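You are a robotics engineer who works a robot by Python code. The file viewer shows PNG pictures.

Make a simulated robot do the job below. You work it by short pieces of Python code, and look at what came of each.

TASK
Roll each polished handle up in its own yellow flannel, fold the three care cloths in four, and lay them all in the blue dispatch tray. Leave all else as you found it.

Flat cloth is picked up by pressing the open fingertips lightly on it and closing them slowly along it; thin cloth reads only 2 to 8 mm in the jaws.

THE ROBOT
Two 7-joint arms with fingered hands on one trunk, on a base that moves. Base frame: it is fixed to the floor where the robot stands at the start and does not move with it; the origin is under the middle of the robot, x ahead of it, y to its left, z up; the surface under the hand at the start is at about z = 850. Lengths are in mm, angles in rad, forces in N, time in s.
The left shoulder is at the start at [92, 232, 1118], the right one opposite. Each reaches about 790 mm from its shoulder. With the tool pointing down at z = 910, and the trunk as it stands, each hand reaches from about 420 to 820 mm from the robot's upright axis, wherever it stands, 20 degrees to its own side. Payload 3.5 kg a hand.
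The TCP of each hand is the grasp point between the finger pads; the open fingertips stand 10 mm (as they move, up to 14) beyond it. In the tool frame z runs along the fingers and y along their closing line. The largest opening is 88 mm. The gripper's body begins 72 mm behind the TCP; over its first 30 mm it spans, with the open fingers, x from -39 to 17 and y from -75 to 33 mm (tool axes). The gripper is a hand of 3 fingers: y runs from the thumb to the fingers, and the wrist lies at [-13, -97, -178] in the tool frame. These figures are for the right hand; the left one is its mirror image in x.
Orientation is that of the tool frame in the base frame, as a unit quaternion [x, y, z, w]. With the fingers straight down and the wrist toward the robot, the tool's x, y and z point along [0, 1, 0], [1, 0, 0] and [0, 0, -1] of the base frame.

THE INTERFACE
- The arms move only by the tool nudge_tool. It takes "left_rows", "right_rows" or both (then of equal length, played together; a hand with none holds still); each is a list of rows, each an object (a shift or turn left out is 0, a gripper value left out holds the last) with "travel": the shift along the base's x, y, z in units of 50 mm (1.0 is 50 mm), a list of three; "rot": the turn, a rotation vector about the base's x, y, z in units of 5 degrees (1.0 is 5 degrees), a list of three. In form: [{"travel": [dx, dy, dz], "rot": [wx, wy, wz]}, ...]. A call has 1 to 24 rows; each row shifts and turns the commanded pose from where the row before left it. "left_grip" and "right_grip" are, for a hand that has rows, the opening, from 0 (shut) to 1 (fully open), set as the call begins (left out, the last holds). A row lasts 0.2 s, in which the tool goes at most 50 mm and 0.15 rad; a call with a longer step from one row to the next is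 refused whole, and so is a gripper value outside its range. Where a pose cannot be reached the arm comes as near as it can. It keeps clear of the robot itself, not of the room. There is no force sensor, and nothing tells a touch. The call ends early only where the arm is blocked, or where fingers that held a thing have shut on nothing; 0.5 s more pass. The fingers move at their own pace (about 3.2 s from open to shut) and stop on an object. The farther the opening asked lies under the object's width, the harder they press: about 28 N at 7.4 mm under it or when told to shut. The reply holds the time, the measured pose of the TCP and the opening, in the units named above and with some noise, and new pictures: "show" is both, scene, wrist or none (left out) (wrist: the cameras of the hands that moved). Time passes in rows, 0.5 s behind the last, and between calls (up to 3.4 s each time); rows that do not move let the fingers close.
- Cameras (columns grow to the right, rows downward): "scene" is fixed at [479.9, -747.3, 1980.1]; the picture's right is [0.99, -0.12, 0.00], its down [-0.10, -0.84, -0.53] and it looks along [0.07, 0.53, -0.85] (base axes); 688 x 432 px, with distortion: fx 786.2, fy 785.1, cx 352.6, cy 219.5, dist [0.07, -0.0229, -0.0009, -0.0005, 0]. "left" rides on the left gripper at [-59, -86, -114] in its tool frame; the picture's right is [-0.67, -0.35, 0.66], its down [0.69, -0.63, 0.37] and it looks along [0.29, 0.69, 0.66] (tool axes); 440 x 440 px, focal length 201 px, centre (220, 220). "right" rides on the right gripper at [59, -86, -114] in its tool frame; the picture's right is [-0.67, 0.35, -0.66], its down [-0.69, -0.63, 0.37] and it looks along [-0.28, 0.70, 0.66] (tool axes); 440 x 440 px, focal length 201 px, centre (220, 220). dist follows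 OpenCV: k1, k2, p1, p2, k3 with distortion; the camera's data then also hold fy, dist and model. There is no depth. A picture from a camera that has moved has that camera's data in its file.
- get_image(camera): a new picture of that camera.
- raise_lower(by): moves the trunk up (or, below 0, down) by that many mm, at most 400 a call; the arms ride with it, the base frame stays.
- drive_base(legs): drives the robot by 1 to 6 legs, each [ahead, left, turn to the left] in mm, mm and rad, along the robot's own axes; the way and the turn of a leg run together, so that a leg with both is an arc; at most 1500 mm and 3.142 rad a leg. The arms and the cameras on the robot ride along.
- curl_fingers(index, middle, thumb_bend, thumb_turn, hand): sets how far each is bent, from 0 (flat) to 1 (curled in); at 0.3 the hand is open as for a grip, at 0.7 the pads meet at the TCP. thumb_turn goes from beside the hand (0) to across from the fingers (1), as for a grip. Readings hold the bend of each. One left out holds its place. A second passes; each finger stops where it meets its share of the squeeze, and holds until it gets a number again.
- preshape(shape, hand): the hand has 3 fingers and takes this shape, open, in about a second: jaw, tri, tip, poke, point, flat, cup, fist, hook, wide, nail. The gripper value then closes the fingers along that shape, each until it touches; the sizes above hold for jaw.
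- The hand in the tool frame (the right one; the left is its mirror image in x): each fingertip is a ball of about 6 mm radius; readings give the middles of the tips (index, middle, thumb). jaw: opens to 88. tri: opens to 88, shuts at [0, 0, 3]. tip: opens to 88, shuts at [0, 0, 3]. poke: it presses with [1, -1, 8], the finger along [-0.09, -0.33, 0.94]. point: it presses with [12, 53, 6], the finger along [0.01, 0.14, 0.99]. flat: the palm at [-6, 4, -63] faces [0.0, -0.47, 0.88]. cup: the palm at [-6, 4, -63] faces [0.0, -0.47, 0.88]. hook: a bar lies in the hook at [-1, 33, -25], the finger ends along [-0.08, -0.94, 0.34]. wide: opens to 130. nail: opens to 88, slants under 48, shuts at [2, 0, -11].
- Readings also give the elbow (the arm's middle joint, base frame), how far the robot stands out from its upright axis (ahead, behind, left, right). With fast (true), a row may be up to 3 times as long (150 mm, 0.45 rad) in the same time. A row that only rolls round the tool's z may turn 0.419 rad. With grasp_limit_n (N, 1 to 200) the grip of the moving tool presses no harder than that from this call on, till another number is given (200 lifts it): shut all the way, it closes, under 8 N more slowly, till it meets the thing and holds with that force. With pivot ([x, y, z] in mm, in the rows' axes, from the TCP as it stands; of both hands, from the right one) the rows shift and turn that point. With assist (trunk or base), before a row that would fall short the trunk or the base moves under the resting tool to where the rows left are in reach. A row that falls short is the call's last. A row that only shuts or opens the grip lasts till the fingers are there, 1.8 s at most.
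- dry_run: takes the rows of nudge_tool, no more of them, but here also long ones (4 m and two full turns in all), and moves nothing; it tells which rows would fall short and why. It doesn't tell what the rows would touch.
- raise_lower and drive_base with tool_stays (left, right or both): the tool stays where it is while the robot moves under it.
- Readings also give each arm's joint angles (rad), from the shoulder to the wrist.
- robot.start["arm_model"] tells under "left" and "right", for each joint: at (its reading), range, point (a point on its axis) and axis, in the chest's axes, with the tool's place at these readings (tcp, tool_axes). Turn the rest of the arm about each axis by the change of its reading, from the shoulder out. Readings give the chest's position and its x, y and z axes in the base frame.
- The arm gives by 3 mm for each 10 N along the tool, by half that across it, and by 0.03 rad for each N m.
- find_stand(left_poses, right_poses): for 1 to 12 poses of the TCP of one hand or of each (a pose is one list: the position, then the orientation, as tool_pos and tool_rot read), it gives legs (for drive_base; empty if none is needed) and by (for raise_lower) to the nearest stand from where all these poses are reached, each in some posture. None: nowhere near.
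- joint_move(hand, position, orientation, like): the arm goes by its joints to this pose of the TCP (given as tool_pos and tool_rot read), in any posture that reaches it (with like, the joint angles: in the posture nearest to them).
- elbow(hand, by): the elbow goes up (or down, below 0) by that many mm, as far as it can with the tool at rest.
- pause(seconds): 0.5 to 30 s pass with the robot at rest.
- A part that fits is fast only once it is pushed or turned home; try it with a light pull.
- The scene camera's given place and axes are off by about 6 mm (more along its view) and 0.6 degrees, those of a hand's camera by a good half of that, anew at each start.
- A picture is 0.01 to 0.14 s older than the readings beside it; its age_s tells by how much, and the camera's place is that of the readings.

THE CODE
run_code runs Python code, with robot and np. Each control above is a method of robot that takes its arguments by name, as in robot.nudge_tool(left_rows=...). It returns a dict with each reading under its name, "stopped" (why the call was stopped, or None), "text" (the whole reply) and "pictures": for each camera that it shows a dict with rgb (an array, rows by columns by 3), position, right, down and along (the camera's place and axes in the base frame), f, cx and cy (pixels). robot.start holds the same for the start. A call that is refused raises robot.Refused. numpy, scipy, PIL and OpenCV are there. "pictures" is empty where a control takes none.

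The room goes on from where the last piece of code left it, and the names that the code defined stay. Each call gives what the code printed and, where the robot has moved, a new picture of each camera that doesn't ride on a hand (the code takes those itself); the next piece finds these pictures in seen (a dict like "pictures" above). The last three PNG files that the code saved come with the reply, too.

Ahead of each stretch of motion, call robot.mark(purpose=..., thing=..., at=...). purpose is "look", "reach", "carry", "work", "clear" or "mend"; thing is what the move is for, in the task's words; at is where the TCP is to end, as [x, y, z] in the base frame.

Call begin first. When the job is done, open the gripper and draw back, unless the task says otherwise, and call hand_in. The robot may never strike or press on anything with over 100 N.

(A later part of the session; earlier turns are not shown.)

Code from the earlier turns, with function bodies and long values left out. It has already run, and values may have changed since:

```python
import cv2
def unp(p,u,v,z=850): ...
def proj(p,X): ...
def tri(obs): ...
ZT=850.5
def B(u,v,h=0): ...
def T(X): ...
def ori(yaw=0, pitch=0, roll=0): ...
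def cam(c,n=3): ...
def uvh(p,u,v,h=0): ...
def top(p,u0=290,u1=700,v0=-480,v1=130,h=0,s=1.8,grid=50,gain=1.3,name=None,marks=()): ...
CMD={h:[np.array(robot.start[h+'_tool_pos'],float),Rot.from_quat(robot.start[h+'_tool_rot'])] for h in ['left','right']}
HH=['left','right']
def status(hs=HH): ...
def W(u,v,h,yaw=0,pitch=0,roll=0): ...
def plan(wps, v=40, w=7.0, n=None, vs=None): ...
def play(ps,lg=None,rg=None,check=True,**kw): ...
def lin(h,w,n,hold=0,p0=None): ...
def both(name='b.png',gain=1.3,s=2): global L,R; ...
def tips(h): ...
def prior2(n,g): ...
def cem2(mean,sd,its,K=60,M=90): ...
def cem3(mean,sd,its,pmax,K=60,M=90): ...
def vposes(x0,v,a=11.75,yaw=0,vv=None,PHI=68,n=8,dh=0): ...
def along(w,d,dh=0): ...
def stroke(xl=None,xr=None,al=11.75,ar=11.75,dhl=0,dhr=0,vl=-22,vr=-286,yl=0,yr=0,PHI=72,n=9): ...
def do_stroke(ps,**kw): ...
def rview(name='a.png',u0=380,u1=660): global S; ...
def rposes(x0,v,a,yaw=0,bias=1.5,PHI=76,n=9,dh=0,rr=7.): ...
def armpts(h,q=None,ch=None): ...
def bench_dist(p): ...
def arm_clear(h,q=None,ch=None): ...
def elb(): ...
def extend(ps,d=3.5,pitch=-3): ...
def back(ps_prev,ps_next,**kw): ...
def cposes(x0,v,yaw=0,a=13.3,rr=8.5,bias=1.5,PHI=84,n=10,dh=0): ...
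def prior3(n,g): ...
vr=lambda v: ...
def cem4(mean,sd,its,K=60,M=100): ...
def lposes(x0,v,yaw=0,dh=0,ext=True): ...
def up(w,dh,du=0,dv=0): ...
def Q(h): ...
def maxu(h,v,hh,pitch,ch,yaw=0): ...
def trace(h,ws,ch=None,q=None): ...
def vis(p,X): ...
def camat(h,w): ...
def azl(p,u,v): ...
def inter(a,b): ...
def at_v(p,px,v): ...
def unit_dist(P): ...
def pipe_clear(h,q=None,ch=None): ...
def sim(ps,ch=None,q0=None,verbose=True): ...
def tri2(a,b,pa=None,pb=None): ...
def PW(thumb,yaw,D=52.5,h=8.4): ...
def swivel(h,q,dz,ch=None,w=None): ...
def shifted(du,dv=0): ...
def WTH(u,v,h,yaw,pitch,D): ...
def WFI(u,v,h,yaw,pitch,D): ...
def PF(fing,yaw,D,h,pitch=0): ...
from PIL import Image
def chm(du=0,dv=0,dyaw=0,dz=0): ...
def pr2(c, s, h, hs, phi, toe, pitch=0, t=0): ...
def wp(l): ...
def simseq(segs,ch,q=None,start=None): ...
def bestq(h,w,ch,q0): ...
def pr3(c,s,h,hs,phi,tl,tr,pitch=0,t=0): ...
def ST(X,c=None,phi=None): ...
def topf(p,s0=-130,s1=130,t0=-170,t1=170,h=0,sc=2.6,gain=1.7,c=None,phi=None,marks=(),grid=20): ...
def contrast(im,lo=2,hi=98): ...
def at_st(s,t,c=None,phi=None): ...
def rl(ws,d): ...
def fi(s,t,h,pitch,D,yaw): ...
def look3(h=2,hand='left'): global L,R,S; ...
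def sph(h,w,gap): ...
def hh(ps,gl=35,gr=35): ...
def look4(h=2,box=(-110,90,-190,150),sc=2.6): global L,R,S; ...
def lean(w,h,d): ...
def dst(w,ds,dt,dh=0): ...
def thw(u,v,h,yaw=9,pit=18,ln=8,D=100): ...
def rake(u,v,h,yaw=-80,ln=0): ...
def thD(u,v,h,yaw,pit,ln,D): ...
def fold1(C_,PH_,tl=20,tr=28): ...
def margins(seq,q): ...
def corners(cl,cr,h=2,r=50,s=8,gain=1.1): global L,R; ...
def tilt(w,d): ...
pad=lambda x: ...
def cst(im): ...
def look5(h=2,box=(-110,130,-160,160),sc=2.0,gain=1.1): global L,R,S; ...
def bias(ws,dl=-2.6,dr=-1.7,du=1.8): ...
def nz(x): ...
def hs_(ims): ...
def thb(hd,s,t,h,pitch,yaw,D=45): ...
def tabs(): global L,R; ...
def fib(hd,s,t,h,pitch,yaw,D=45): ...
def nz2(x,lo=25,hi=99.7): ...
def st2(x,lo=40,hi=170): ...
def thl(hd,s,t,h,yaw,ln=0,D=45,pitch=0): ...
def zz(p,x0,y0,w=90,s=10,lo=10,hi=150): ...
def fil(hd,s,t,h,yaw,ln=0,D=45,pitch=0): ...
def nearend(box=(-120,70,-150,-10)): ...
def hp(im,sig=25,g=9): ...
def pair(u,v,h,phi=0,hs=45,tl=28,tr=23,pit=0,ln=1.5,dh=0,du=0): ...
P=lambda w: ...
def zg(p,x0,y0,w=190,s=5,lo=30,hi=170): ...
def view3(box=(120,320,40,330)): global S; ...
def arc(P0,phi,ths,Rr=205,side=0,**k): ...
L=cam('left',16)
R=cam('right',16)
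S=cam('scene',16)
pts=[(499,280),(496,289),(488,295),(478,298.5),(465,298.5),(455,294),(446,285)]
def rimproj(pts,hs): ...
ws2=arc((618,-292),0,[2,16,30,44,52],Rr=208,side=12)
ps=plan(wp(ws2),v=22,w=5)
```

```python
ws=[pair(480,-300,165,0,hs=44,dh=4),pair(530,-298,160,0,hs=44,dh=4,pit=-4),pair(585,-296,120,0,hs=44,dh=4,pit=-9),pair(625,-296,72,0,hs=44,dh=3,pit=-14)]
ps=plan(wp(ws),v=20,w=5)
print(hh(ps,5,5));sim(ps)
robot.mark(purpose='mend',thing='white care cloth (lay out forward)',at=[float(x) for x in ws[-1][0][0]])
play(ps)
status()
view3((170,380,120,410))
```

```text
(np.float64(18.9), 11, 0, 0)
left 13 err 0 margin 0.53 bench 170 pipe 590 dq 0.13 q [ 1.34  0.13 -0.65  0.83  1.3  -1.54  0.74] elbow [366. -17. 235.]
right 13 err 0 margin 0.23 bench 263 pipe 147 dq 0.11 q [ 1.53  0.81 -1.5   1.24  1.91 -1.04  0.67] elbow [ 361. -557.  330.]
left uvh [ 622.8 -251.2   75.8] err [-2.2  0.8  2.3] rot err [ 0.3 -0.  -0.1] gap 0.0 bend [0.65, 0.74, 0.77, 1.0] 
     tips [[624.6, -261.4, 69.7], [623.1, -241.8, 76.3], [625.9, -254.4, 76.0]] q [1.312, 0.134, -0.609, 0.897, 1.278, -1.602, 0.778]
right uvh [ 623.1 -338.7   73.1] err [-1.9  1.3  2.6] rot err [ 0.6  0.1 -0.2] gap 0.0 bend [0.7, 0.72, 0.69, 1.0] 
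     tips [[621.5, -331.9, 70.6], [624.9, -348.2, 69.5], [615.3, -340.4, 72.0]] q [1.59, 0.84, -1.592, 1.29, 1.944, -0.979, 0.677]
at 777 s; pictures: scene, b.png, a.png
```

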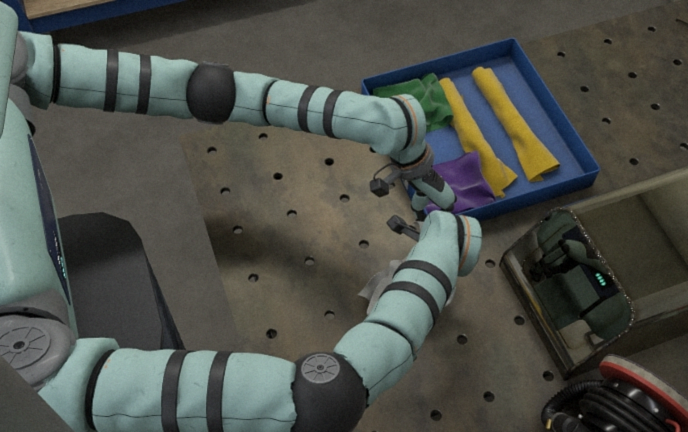

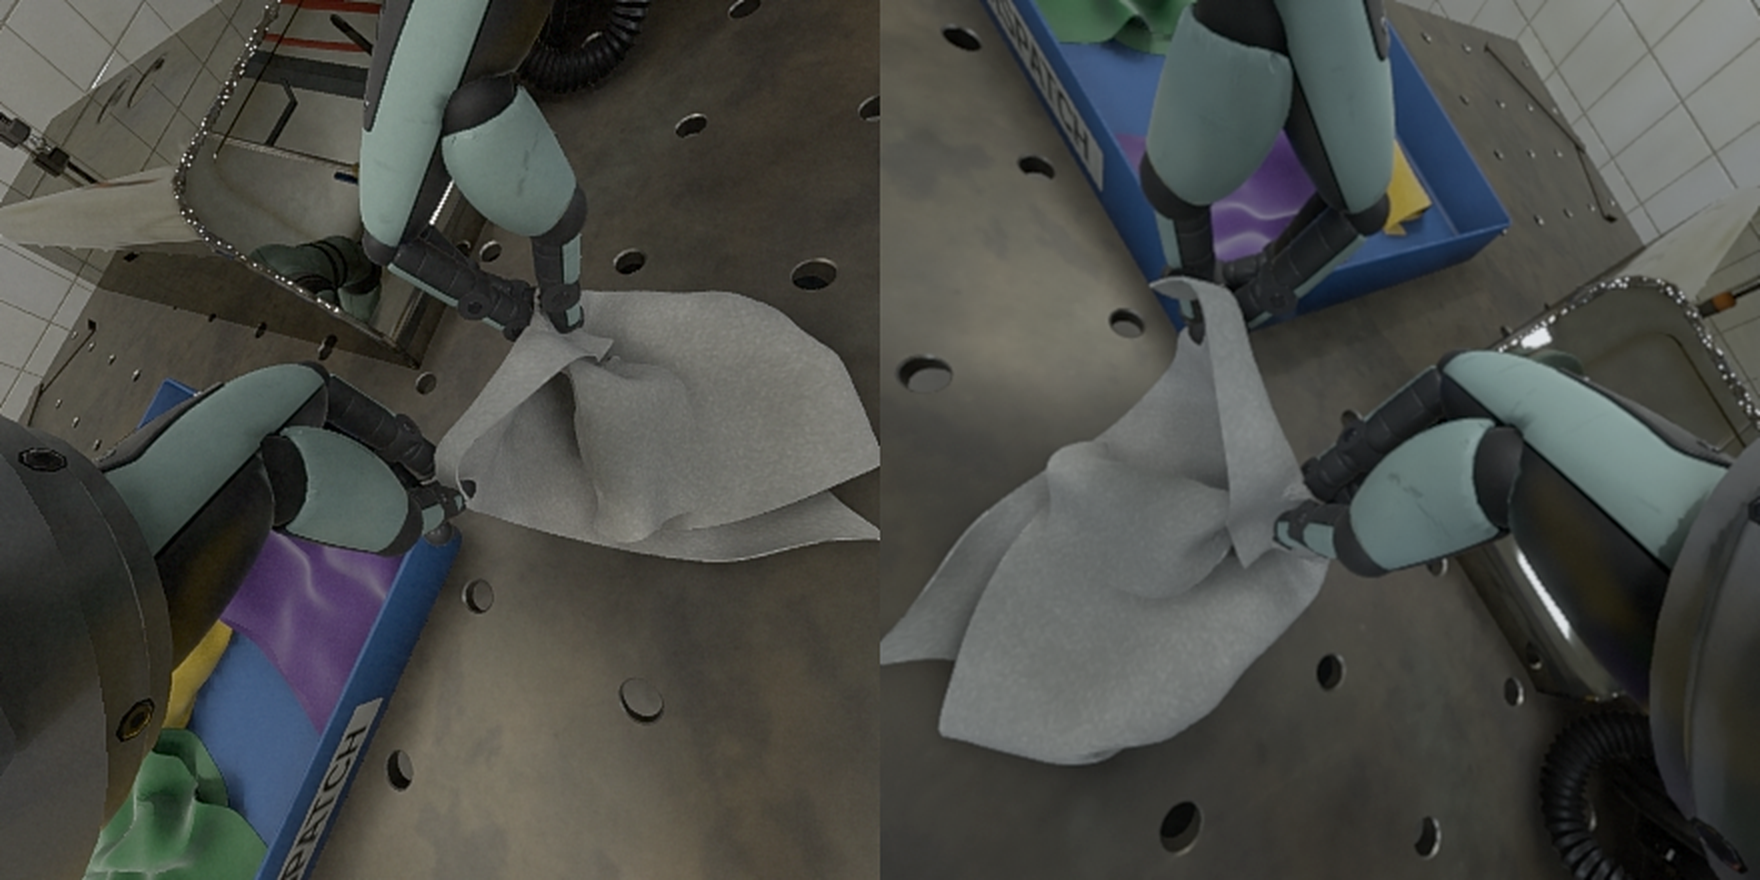

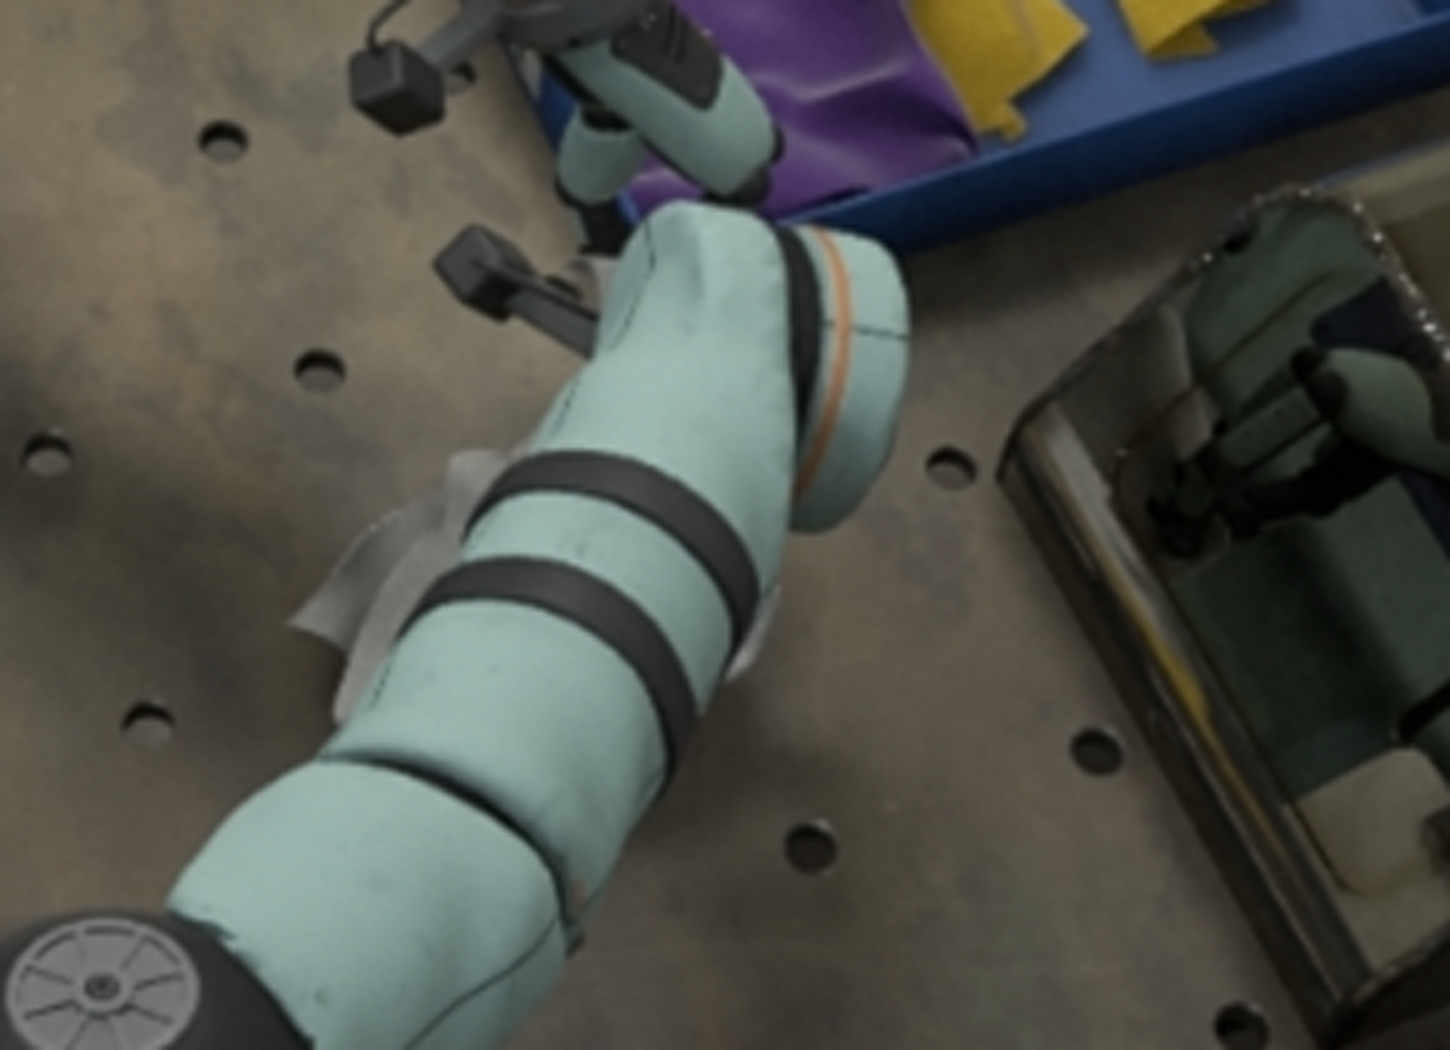

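```python
L=cam('left',20);R=cam('right',20);S=cam('scene',8)
Image.fromarray(np.hstack([zg(L,210,110,230,4.1,50,150),zg(R,0,160,230,4.1,50,150)])).save('c.png')
k=dict(u0=420,u1=660,v0=-440,v1=-200,h=8,s=3.8,grid=20,gain=1.0)
a=top(L,**k);b=top(R,**k)
k['grid']=0
Image.fromarray(np.vstack([hs_([nz(a),nz(b)]),hs_([hp(top(L,**k),14,7),hp(top(R,**k),14,7)])])).save('b.png')
```

```text
at 777 s; pictures: c.png, b.png
```

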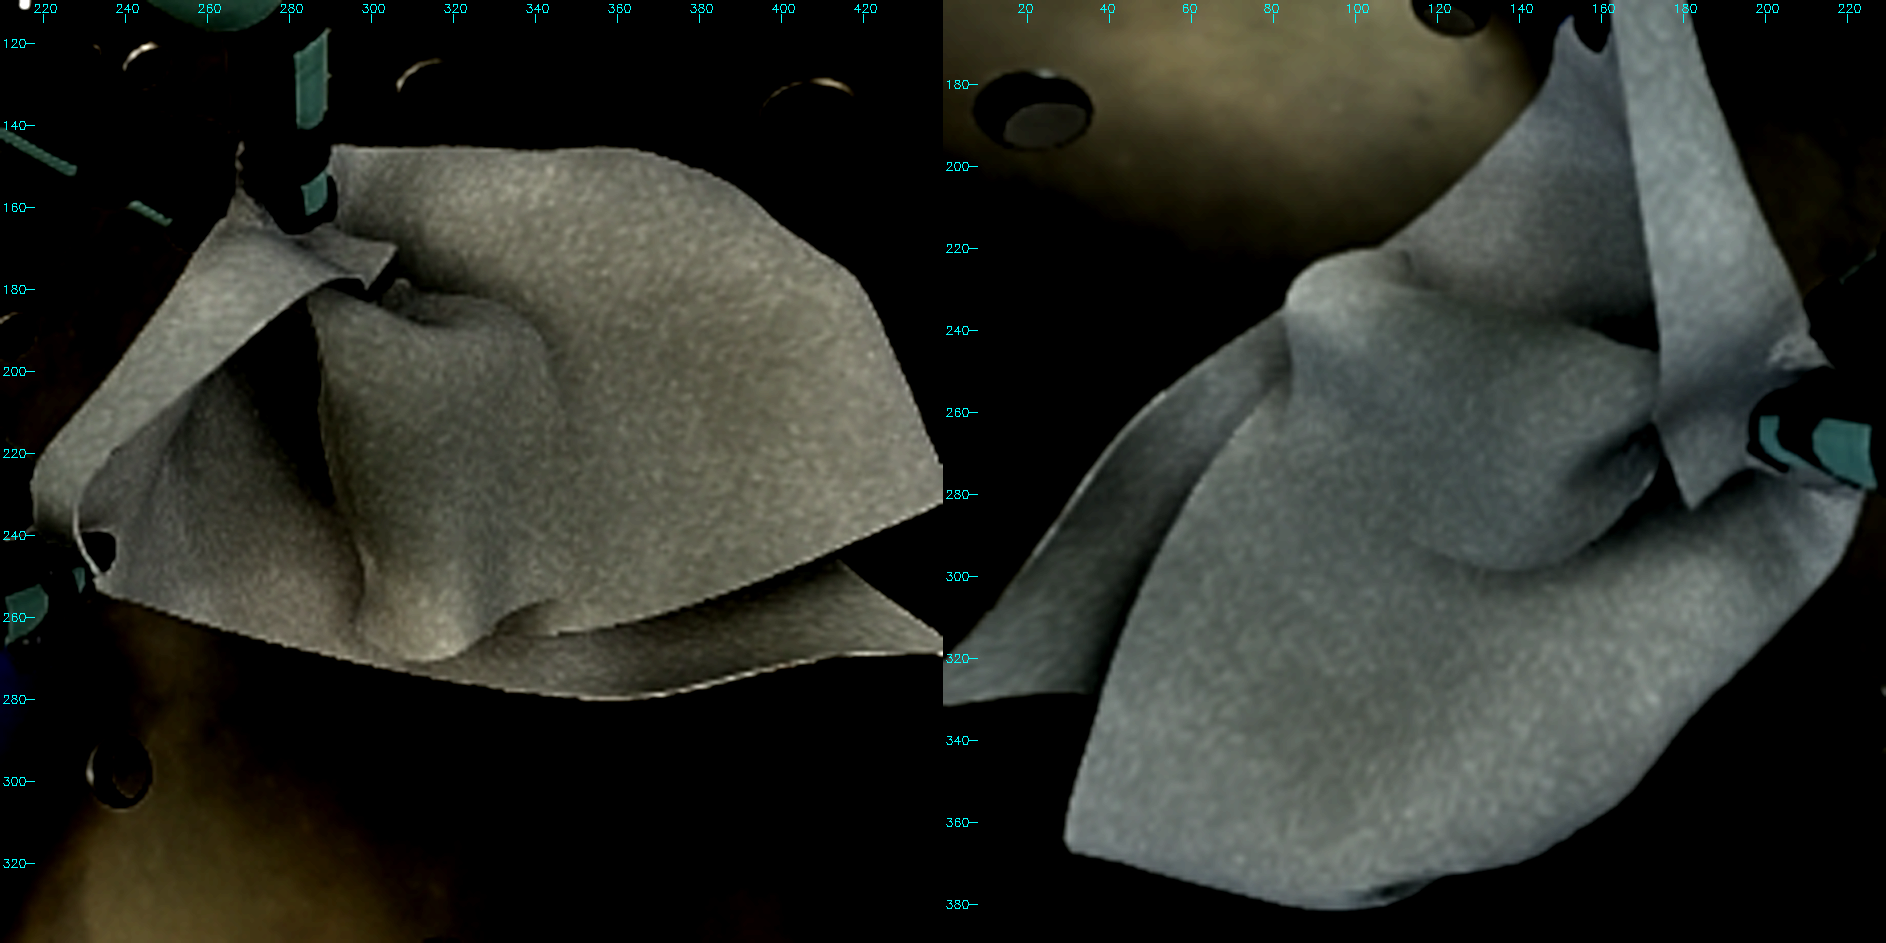

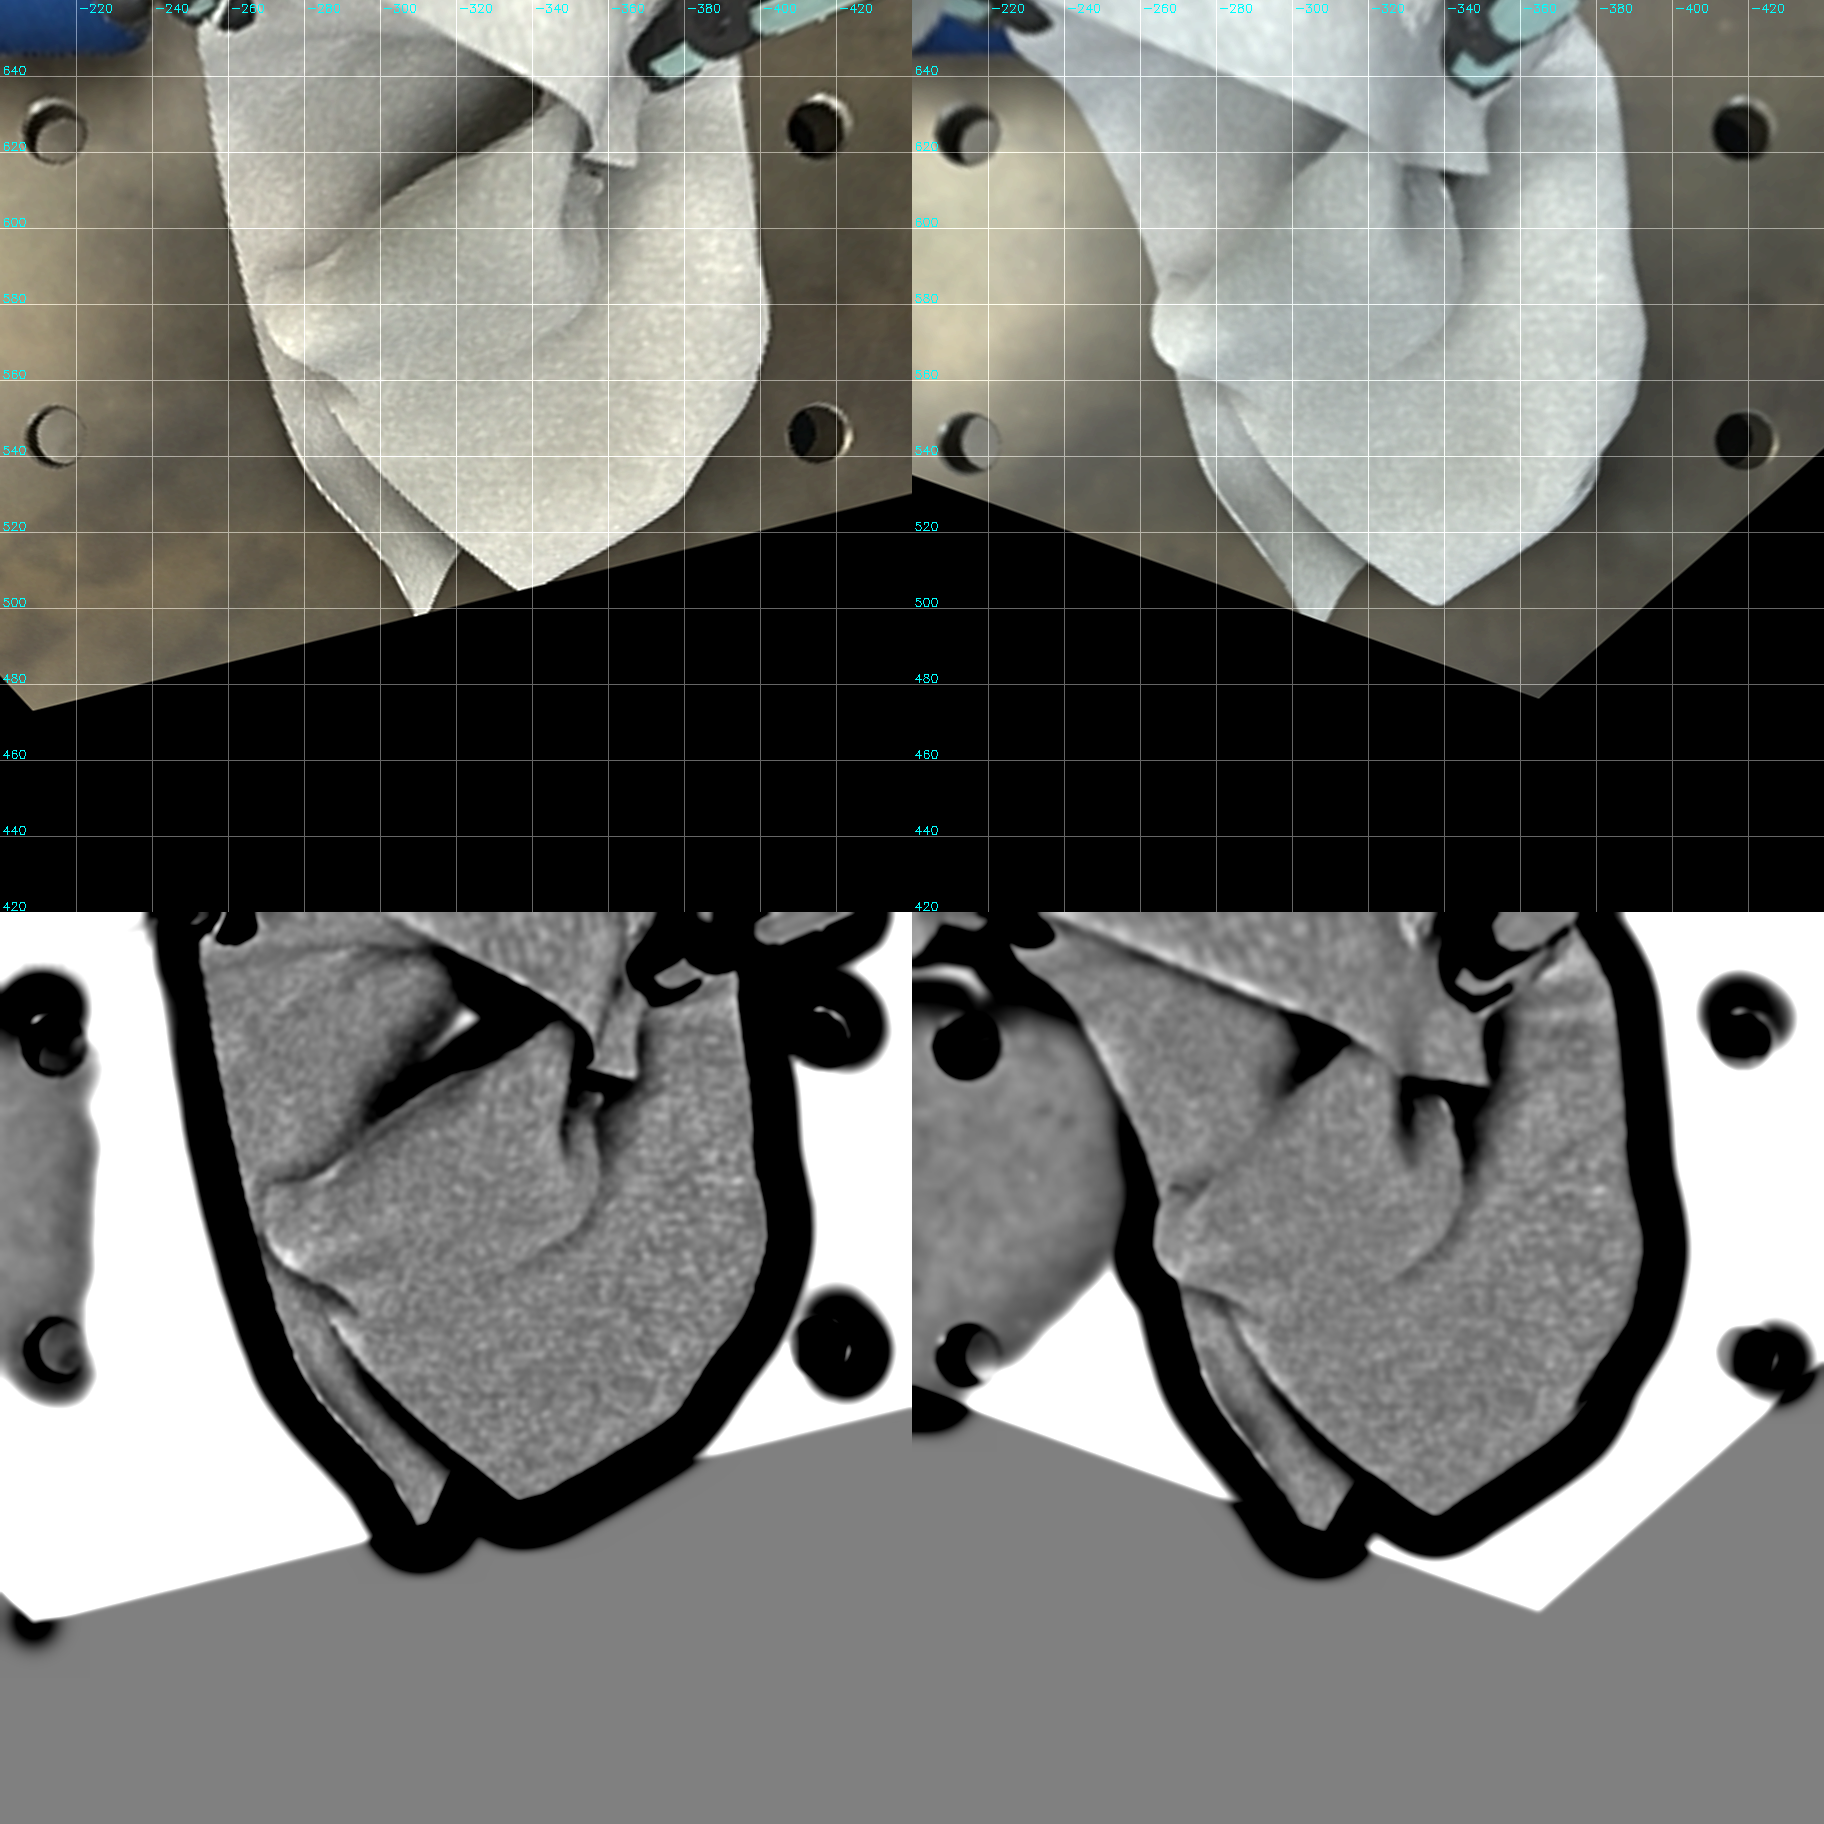

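```python
a0=tuple(CMD['left'])
robot.mark(purpose='clear',thing='white care cloth (left lets go of its corner)',at=[float(x) for x in B(612,-205,88)])
play({'left':lin('left',up(a0,2,-2,4),2,3)},35,None)
a1=up(a0,16,-14,48)
a2=W(540,-222,85,-35,-5);a3=W(478,-268,62,-38,0)
ps=plan({'left':[a1,a2,a3]},vs=[16,24,22],w=6)
ps2={'left':ps['left'],'right':[tuple(CMD['right'])]*len(ps['left'])}
print(hh(ps2,35,5));sim(ps)
robot.mark(purpose='reach',thing='white care cloth (tail corners)',at=[float(x) for x in a3[0]])
play(ps)
status()
def mapv(u0=400,u1=700,v0=-440,v1=-180,h=6,s=3.0,n=16):
    global L,R,S
    L=cam('left',n);R=cam('right',n);S=cam('scene',8)
    k=dict(u0=u0,u1=u1,v0=v0,v1=v1,h=h,s=s,grid=20,gain=1.0,marks=[t[:2] for hd in HH for t in tips(hd)])
    a=top(L,**k);b=top(R,**k);c=top(S,**k)
    k['grid']=0
    Image.fromarray(np.vstack([hs_([nz(a),nz(b)]),hs_([hp(top(L,**k),12,7),hp(top(R,**k),12,7)])])).save('c.png')
    Image.fromarray(nz(c)).save('a.png');both('b.png',gain=1.2)
mapv()
```

```text
(np.float64(34.4), 0, 0, 0)
left 11 err 0 margin 0.57 bench 142 pipe 587 dq 0.18 q [ 0.98  0.29 -0.84  1.79  1.08 -1.75  1.15] elbow [322.  58. 142.]
left uvh [ 475.7 -266.4   64.3] err [-2.3  1.6  2.3] rot err [ 0.  -0.1 -0.1] gap 34.4 bend [0.54, 0.54, 0.54, 1.0] 
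     tips [[491.1, -285.1, 61.0], [500.1, -272.6, 61.6], [456.0, -251.7, 60.5]] q [0.942, 0.265, -0.803, 1.82, 1.072, -1.806, 1.138]
right uvh [ 623.3 -339.8   72.6] err [-1.7  0.2  2.1] rot err [ 0.4  0.1 -0.2] gap 0.0 bend [0.7, 0.72, 0.69, 1.0] 
     tips [[621.6, -334.0, 70.7], [625.1, -349.4, 69.0], [615.5, -341.6, 71.5]] q [1.588, 0.84, -1.592, 1.286, 1.944, -0.979, 0.672]
at 781 s; pictures: scene, c.png, a.png, b.png
```

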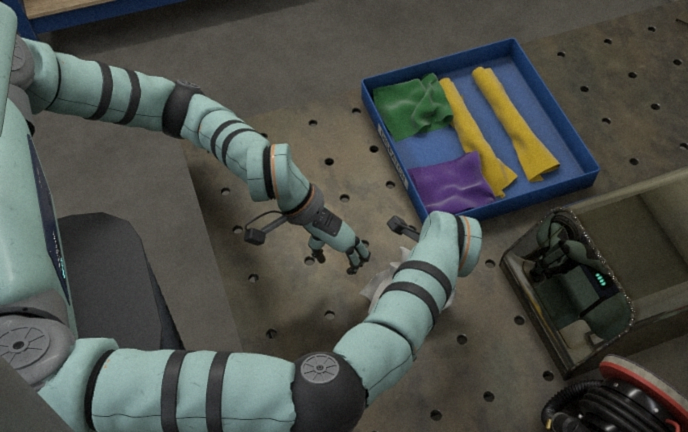

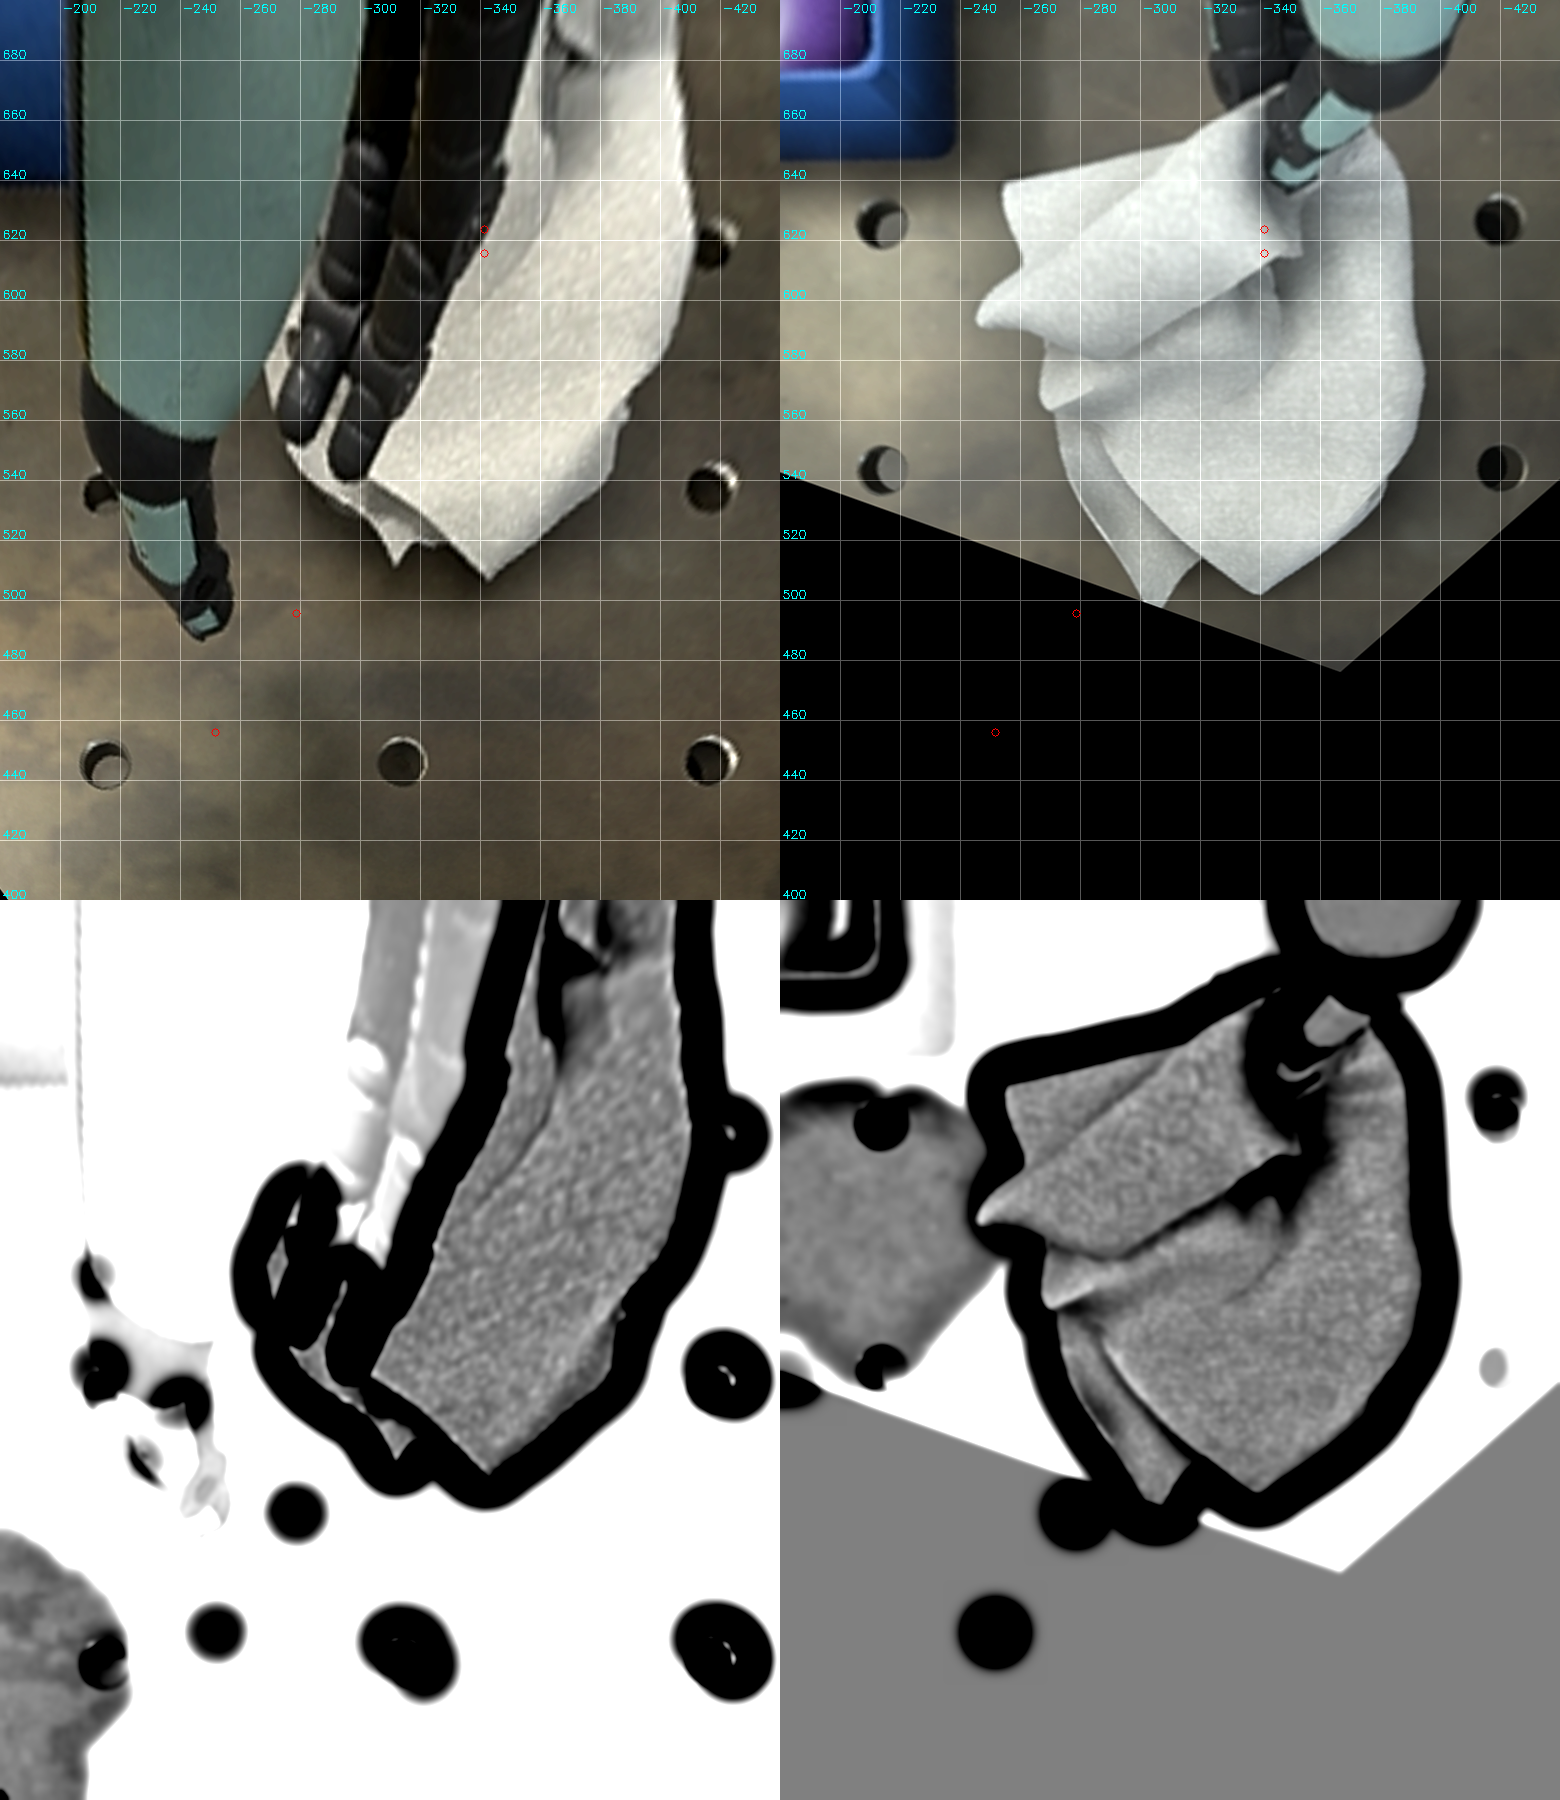

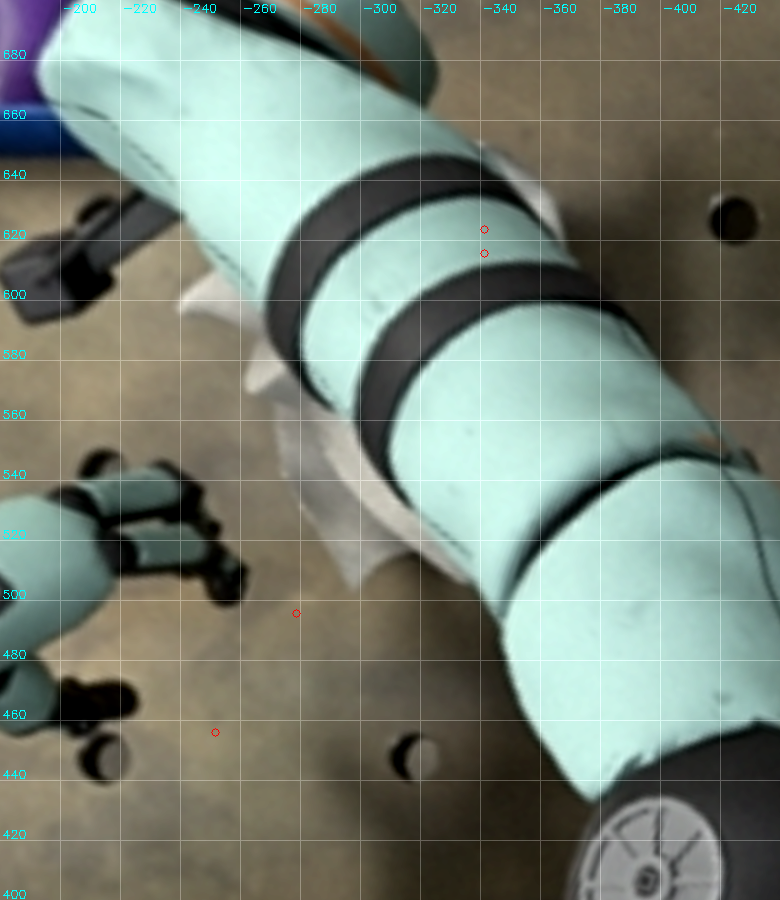

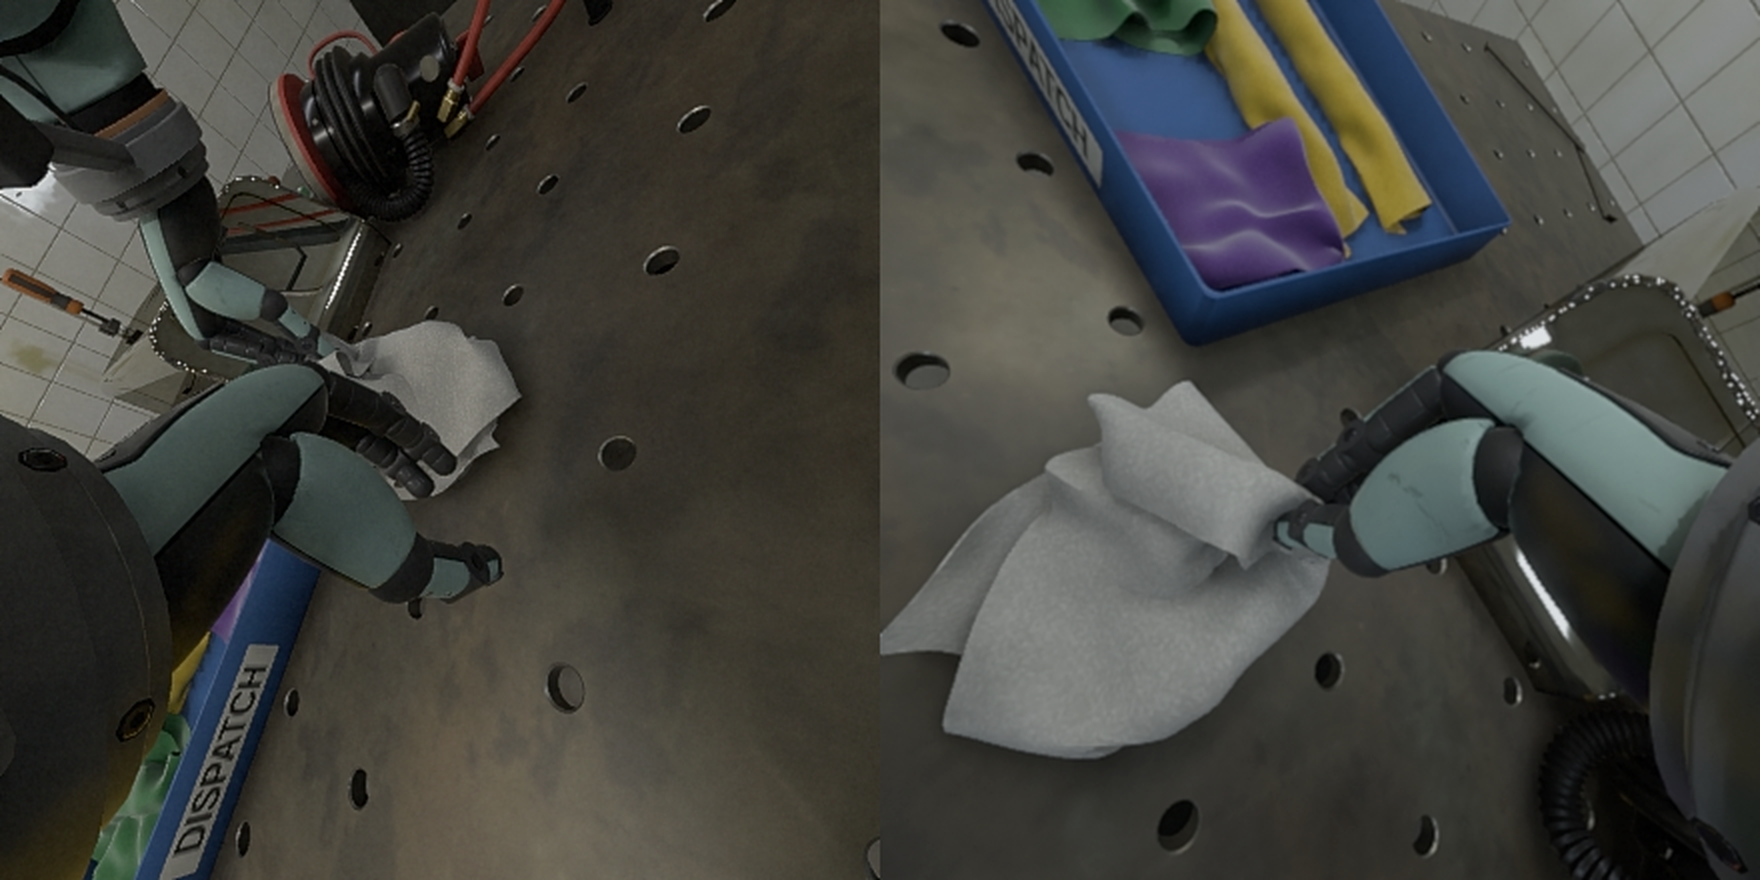

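```python
L=cam('left',20);R=cam('right',20);S=cam('scene',16)
Image.fromarray(np.hstack([zg(L,180,150,100,9.4,30,150),zg(R,0,240,150,6.27,30,150)])).save('c.png')
Image.fromarray(zg(S,345,250,70,12,40,190)).save('a.png')
```

```text
at 781 s; pictures: c.png, a.png
```

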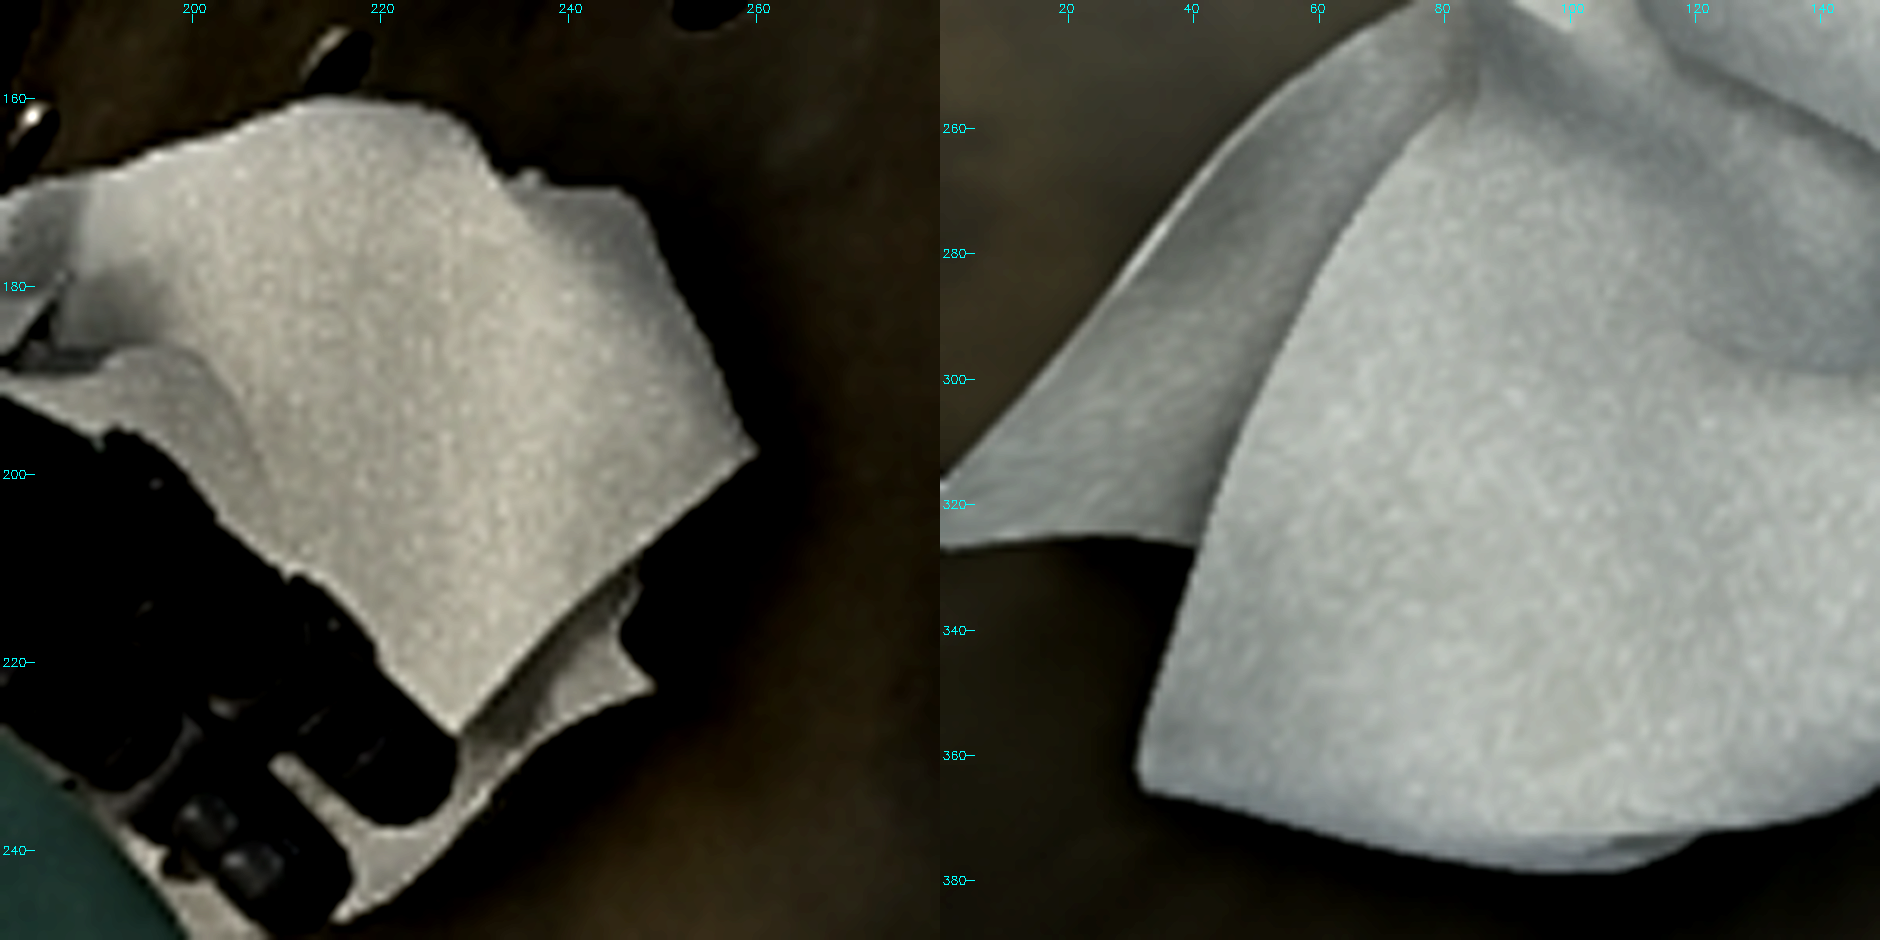

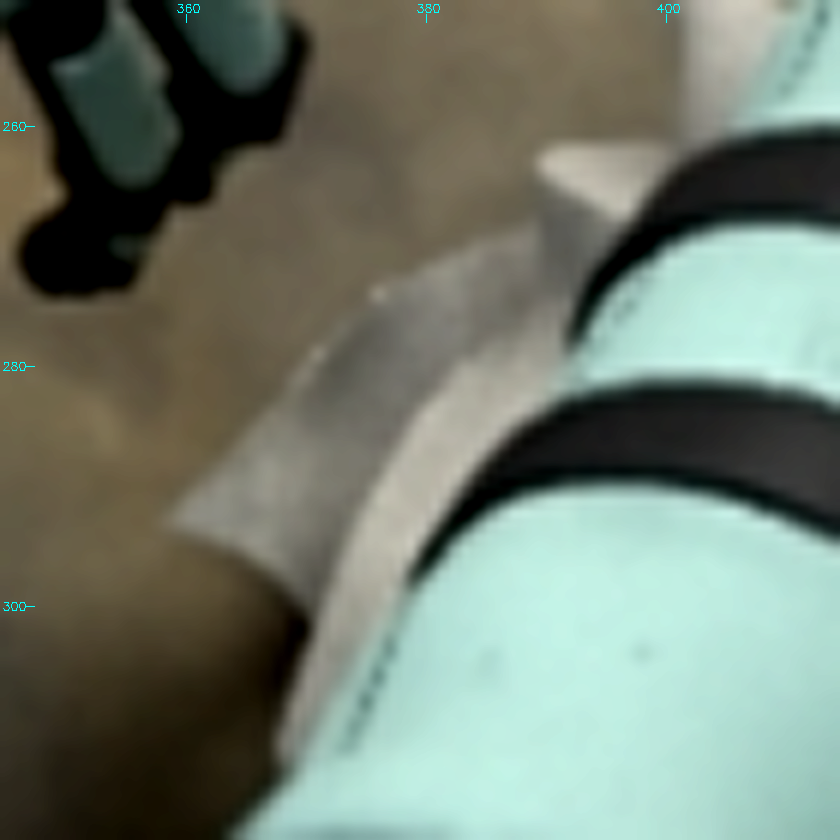

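```python
print("B'",tri2((260,197.5),(31.5,365.5)))
print("A'",tri2((249,222.5),(358,293),L,S))
def edge3(pa,ptsa,pb,curve):
    cv_=np.vstack([np.linspace(a,b,30) for a,b in zip(curve[:-1],curve[1:])]);out=[]
    for p in ptsa:
        es=[tri([(pa,*p),(pb,*c)]) for c in cv_];i=int(np.argmin([e[1][0] for e in es]));out.append((T(es[i][0]).round().tolist(),round(es[i][1][0],1)))
    return out
print('upper hem',edge3(L,[(255,202),(247,209),(238,217),(229,227)],R,np.array([(31.5,365),(34,350),(41,326),(50,302),(60,281),(71,266),(82,256)])))
print('far edge',edge3(L,[(257,190),(252,180),(247,170)],R,np.array([(31.5,365),(50,370),(70,376),(95,379),(110,378),(122,373)])))
print('lower hem',edge3(L,[(240,226),(232,234),(222,243)],R,np.array([(0,316),(15,300),(32,278),(45,262),(60,249),(75,240)])))
```

```text
B' (array([ 503. , -340. ,   11.3]), 0.4)
A' (array([ 499.1, -306.2,   23. ]), 1.0)
upper hem [([507.0, -334.0, 13.0], 0.0), ([513.0, -325.0, 14.0], 0.0), ([522.0, -314.0, 15.0], 0.0), ([533.0, -302.0, 13.0], 0.1)]
far edge [([510.0, -350.0, 11.0], 0.0), ([519.0, -362.0, 14.0], 0.0), ([534.0, -378.0, 12.0], 0.1)]
lower hem [([507.0, -301.0, 24.0], 0.0), ([519.0, -293.0, 19.0], 0.0), ([534.0, -281.0, 15.0], 0.0)]
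at 781 s; pictures: none, as the robot has not moved
```

```python
def thq(hd,u,v,h,yaw,pitch,D,ln=0):
    r=lean((0,ori(yaw,pitch)),hd,ln)[1]
    w=(B(u,v,h)-r.apply([0,-D/2,2.2]),r)
    return up(w,-2.6,2.2,-1.4) if hd=='left' else up(w,-2.0,1.8,-0.6)
def solo(hd,ws,g=None,gl=35,gr=35,**k):
    ps=plan({hd:ws},**k);o='right' if hd=='left' else 'left'
    print('hh',hh({hd:ps[hd],o:[tuple(CMD[o])]*len(ps[hd])},gl,gr));sim(ps);return ps
w1=thq('left',468,-330,22,-12,14,40);w2=thq('left',484,-339,7.5,-5,20,40);w3=thq('left',501,-340,7.2,-5,20,40)
ps=solo('left',[w1,w2,w3],gr=5,vs=[18,10,7],w=6)
robot.mark(purpose='reach',thing='white care cloth (upper tail corner)',at=[float(x) for x in w3[0]])
play(ps,27,None)
status(['left'])
L=cam('left',12);R=cam('right',12)
Image.fromarray(np.hstack([zg(L,170,150,150,6.2,10,150),zg(R,0,240,150,6.2,10,150)])).save('c.png')
```

```text
hh (np.float64(48.0), 10, 5, 8)
left 11 err 0 margin 0.34 bench 108 pipe 488 dq 0.13 q [ 0.95 -0.06 -1.04  1.37  0.27 -1.69  1.77] elbow [290. -43. 121.]
left uvh [ 519.  -341.1   16.6] err [-2.1  1.9  3.1] rot err [ 0.3 -0.1 -0.2] gap 26.4 bend [0.58, 0.57, 0.58, 1.0] 
     tips [[537.3, -347.5, 20.3], [540.3, -332.8, 19.9], [501.4, -338.9, 8.3]] q [1.005, -0.012, -1.105, 1.415, 0.361, -1.745, 1.848]
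at 783 s; pictures: scene, c.png
```

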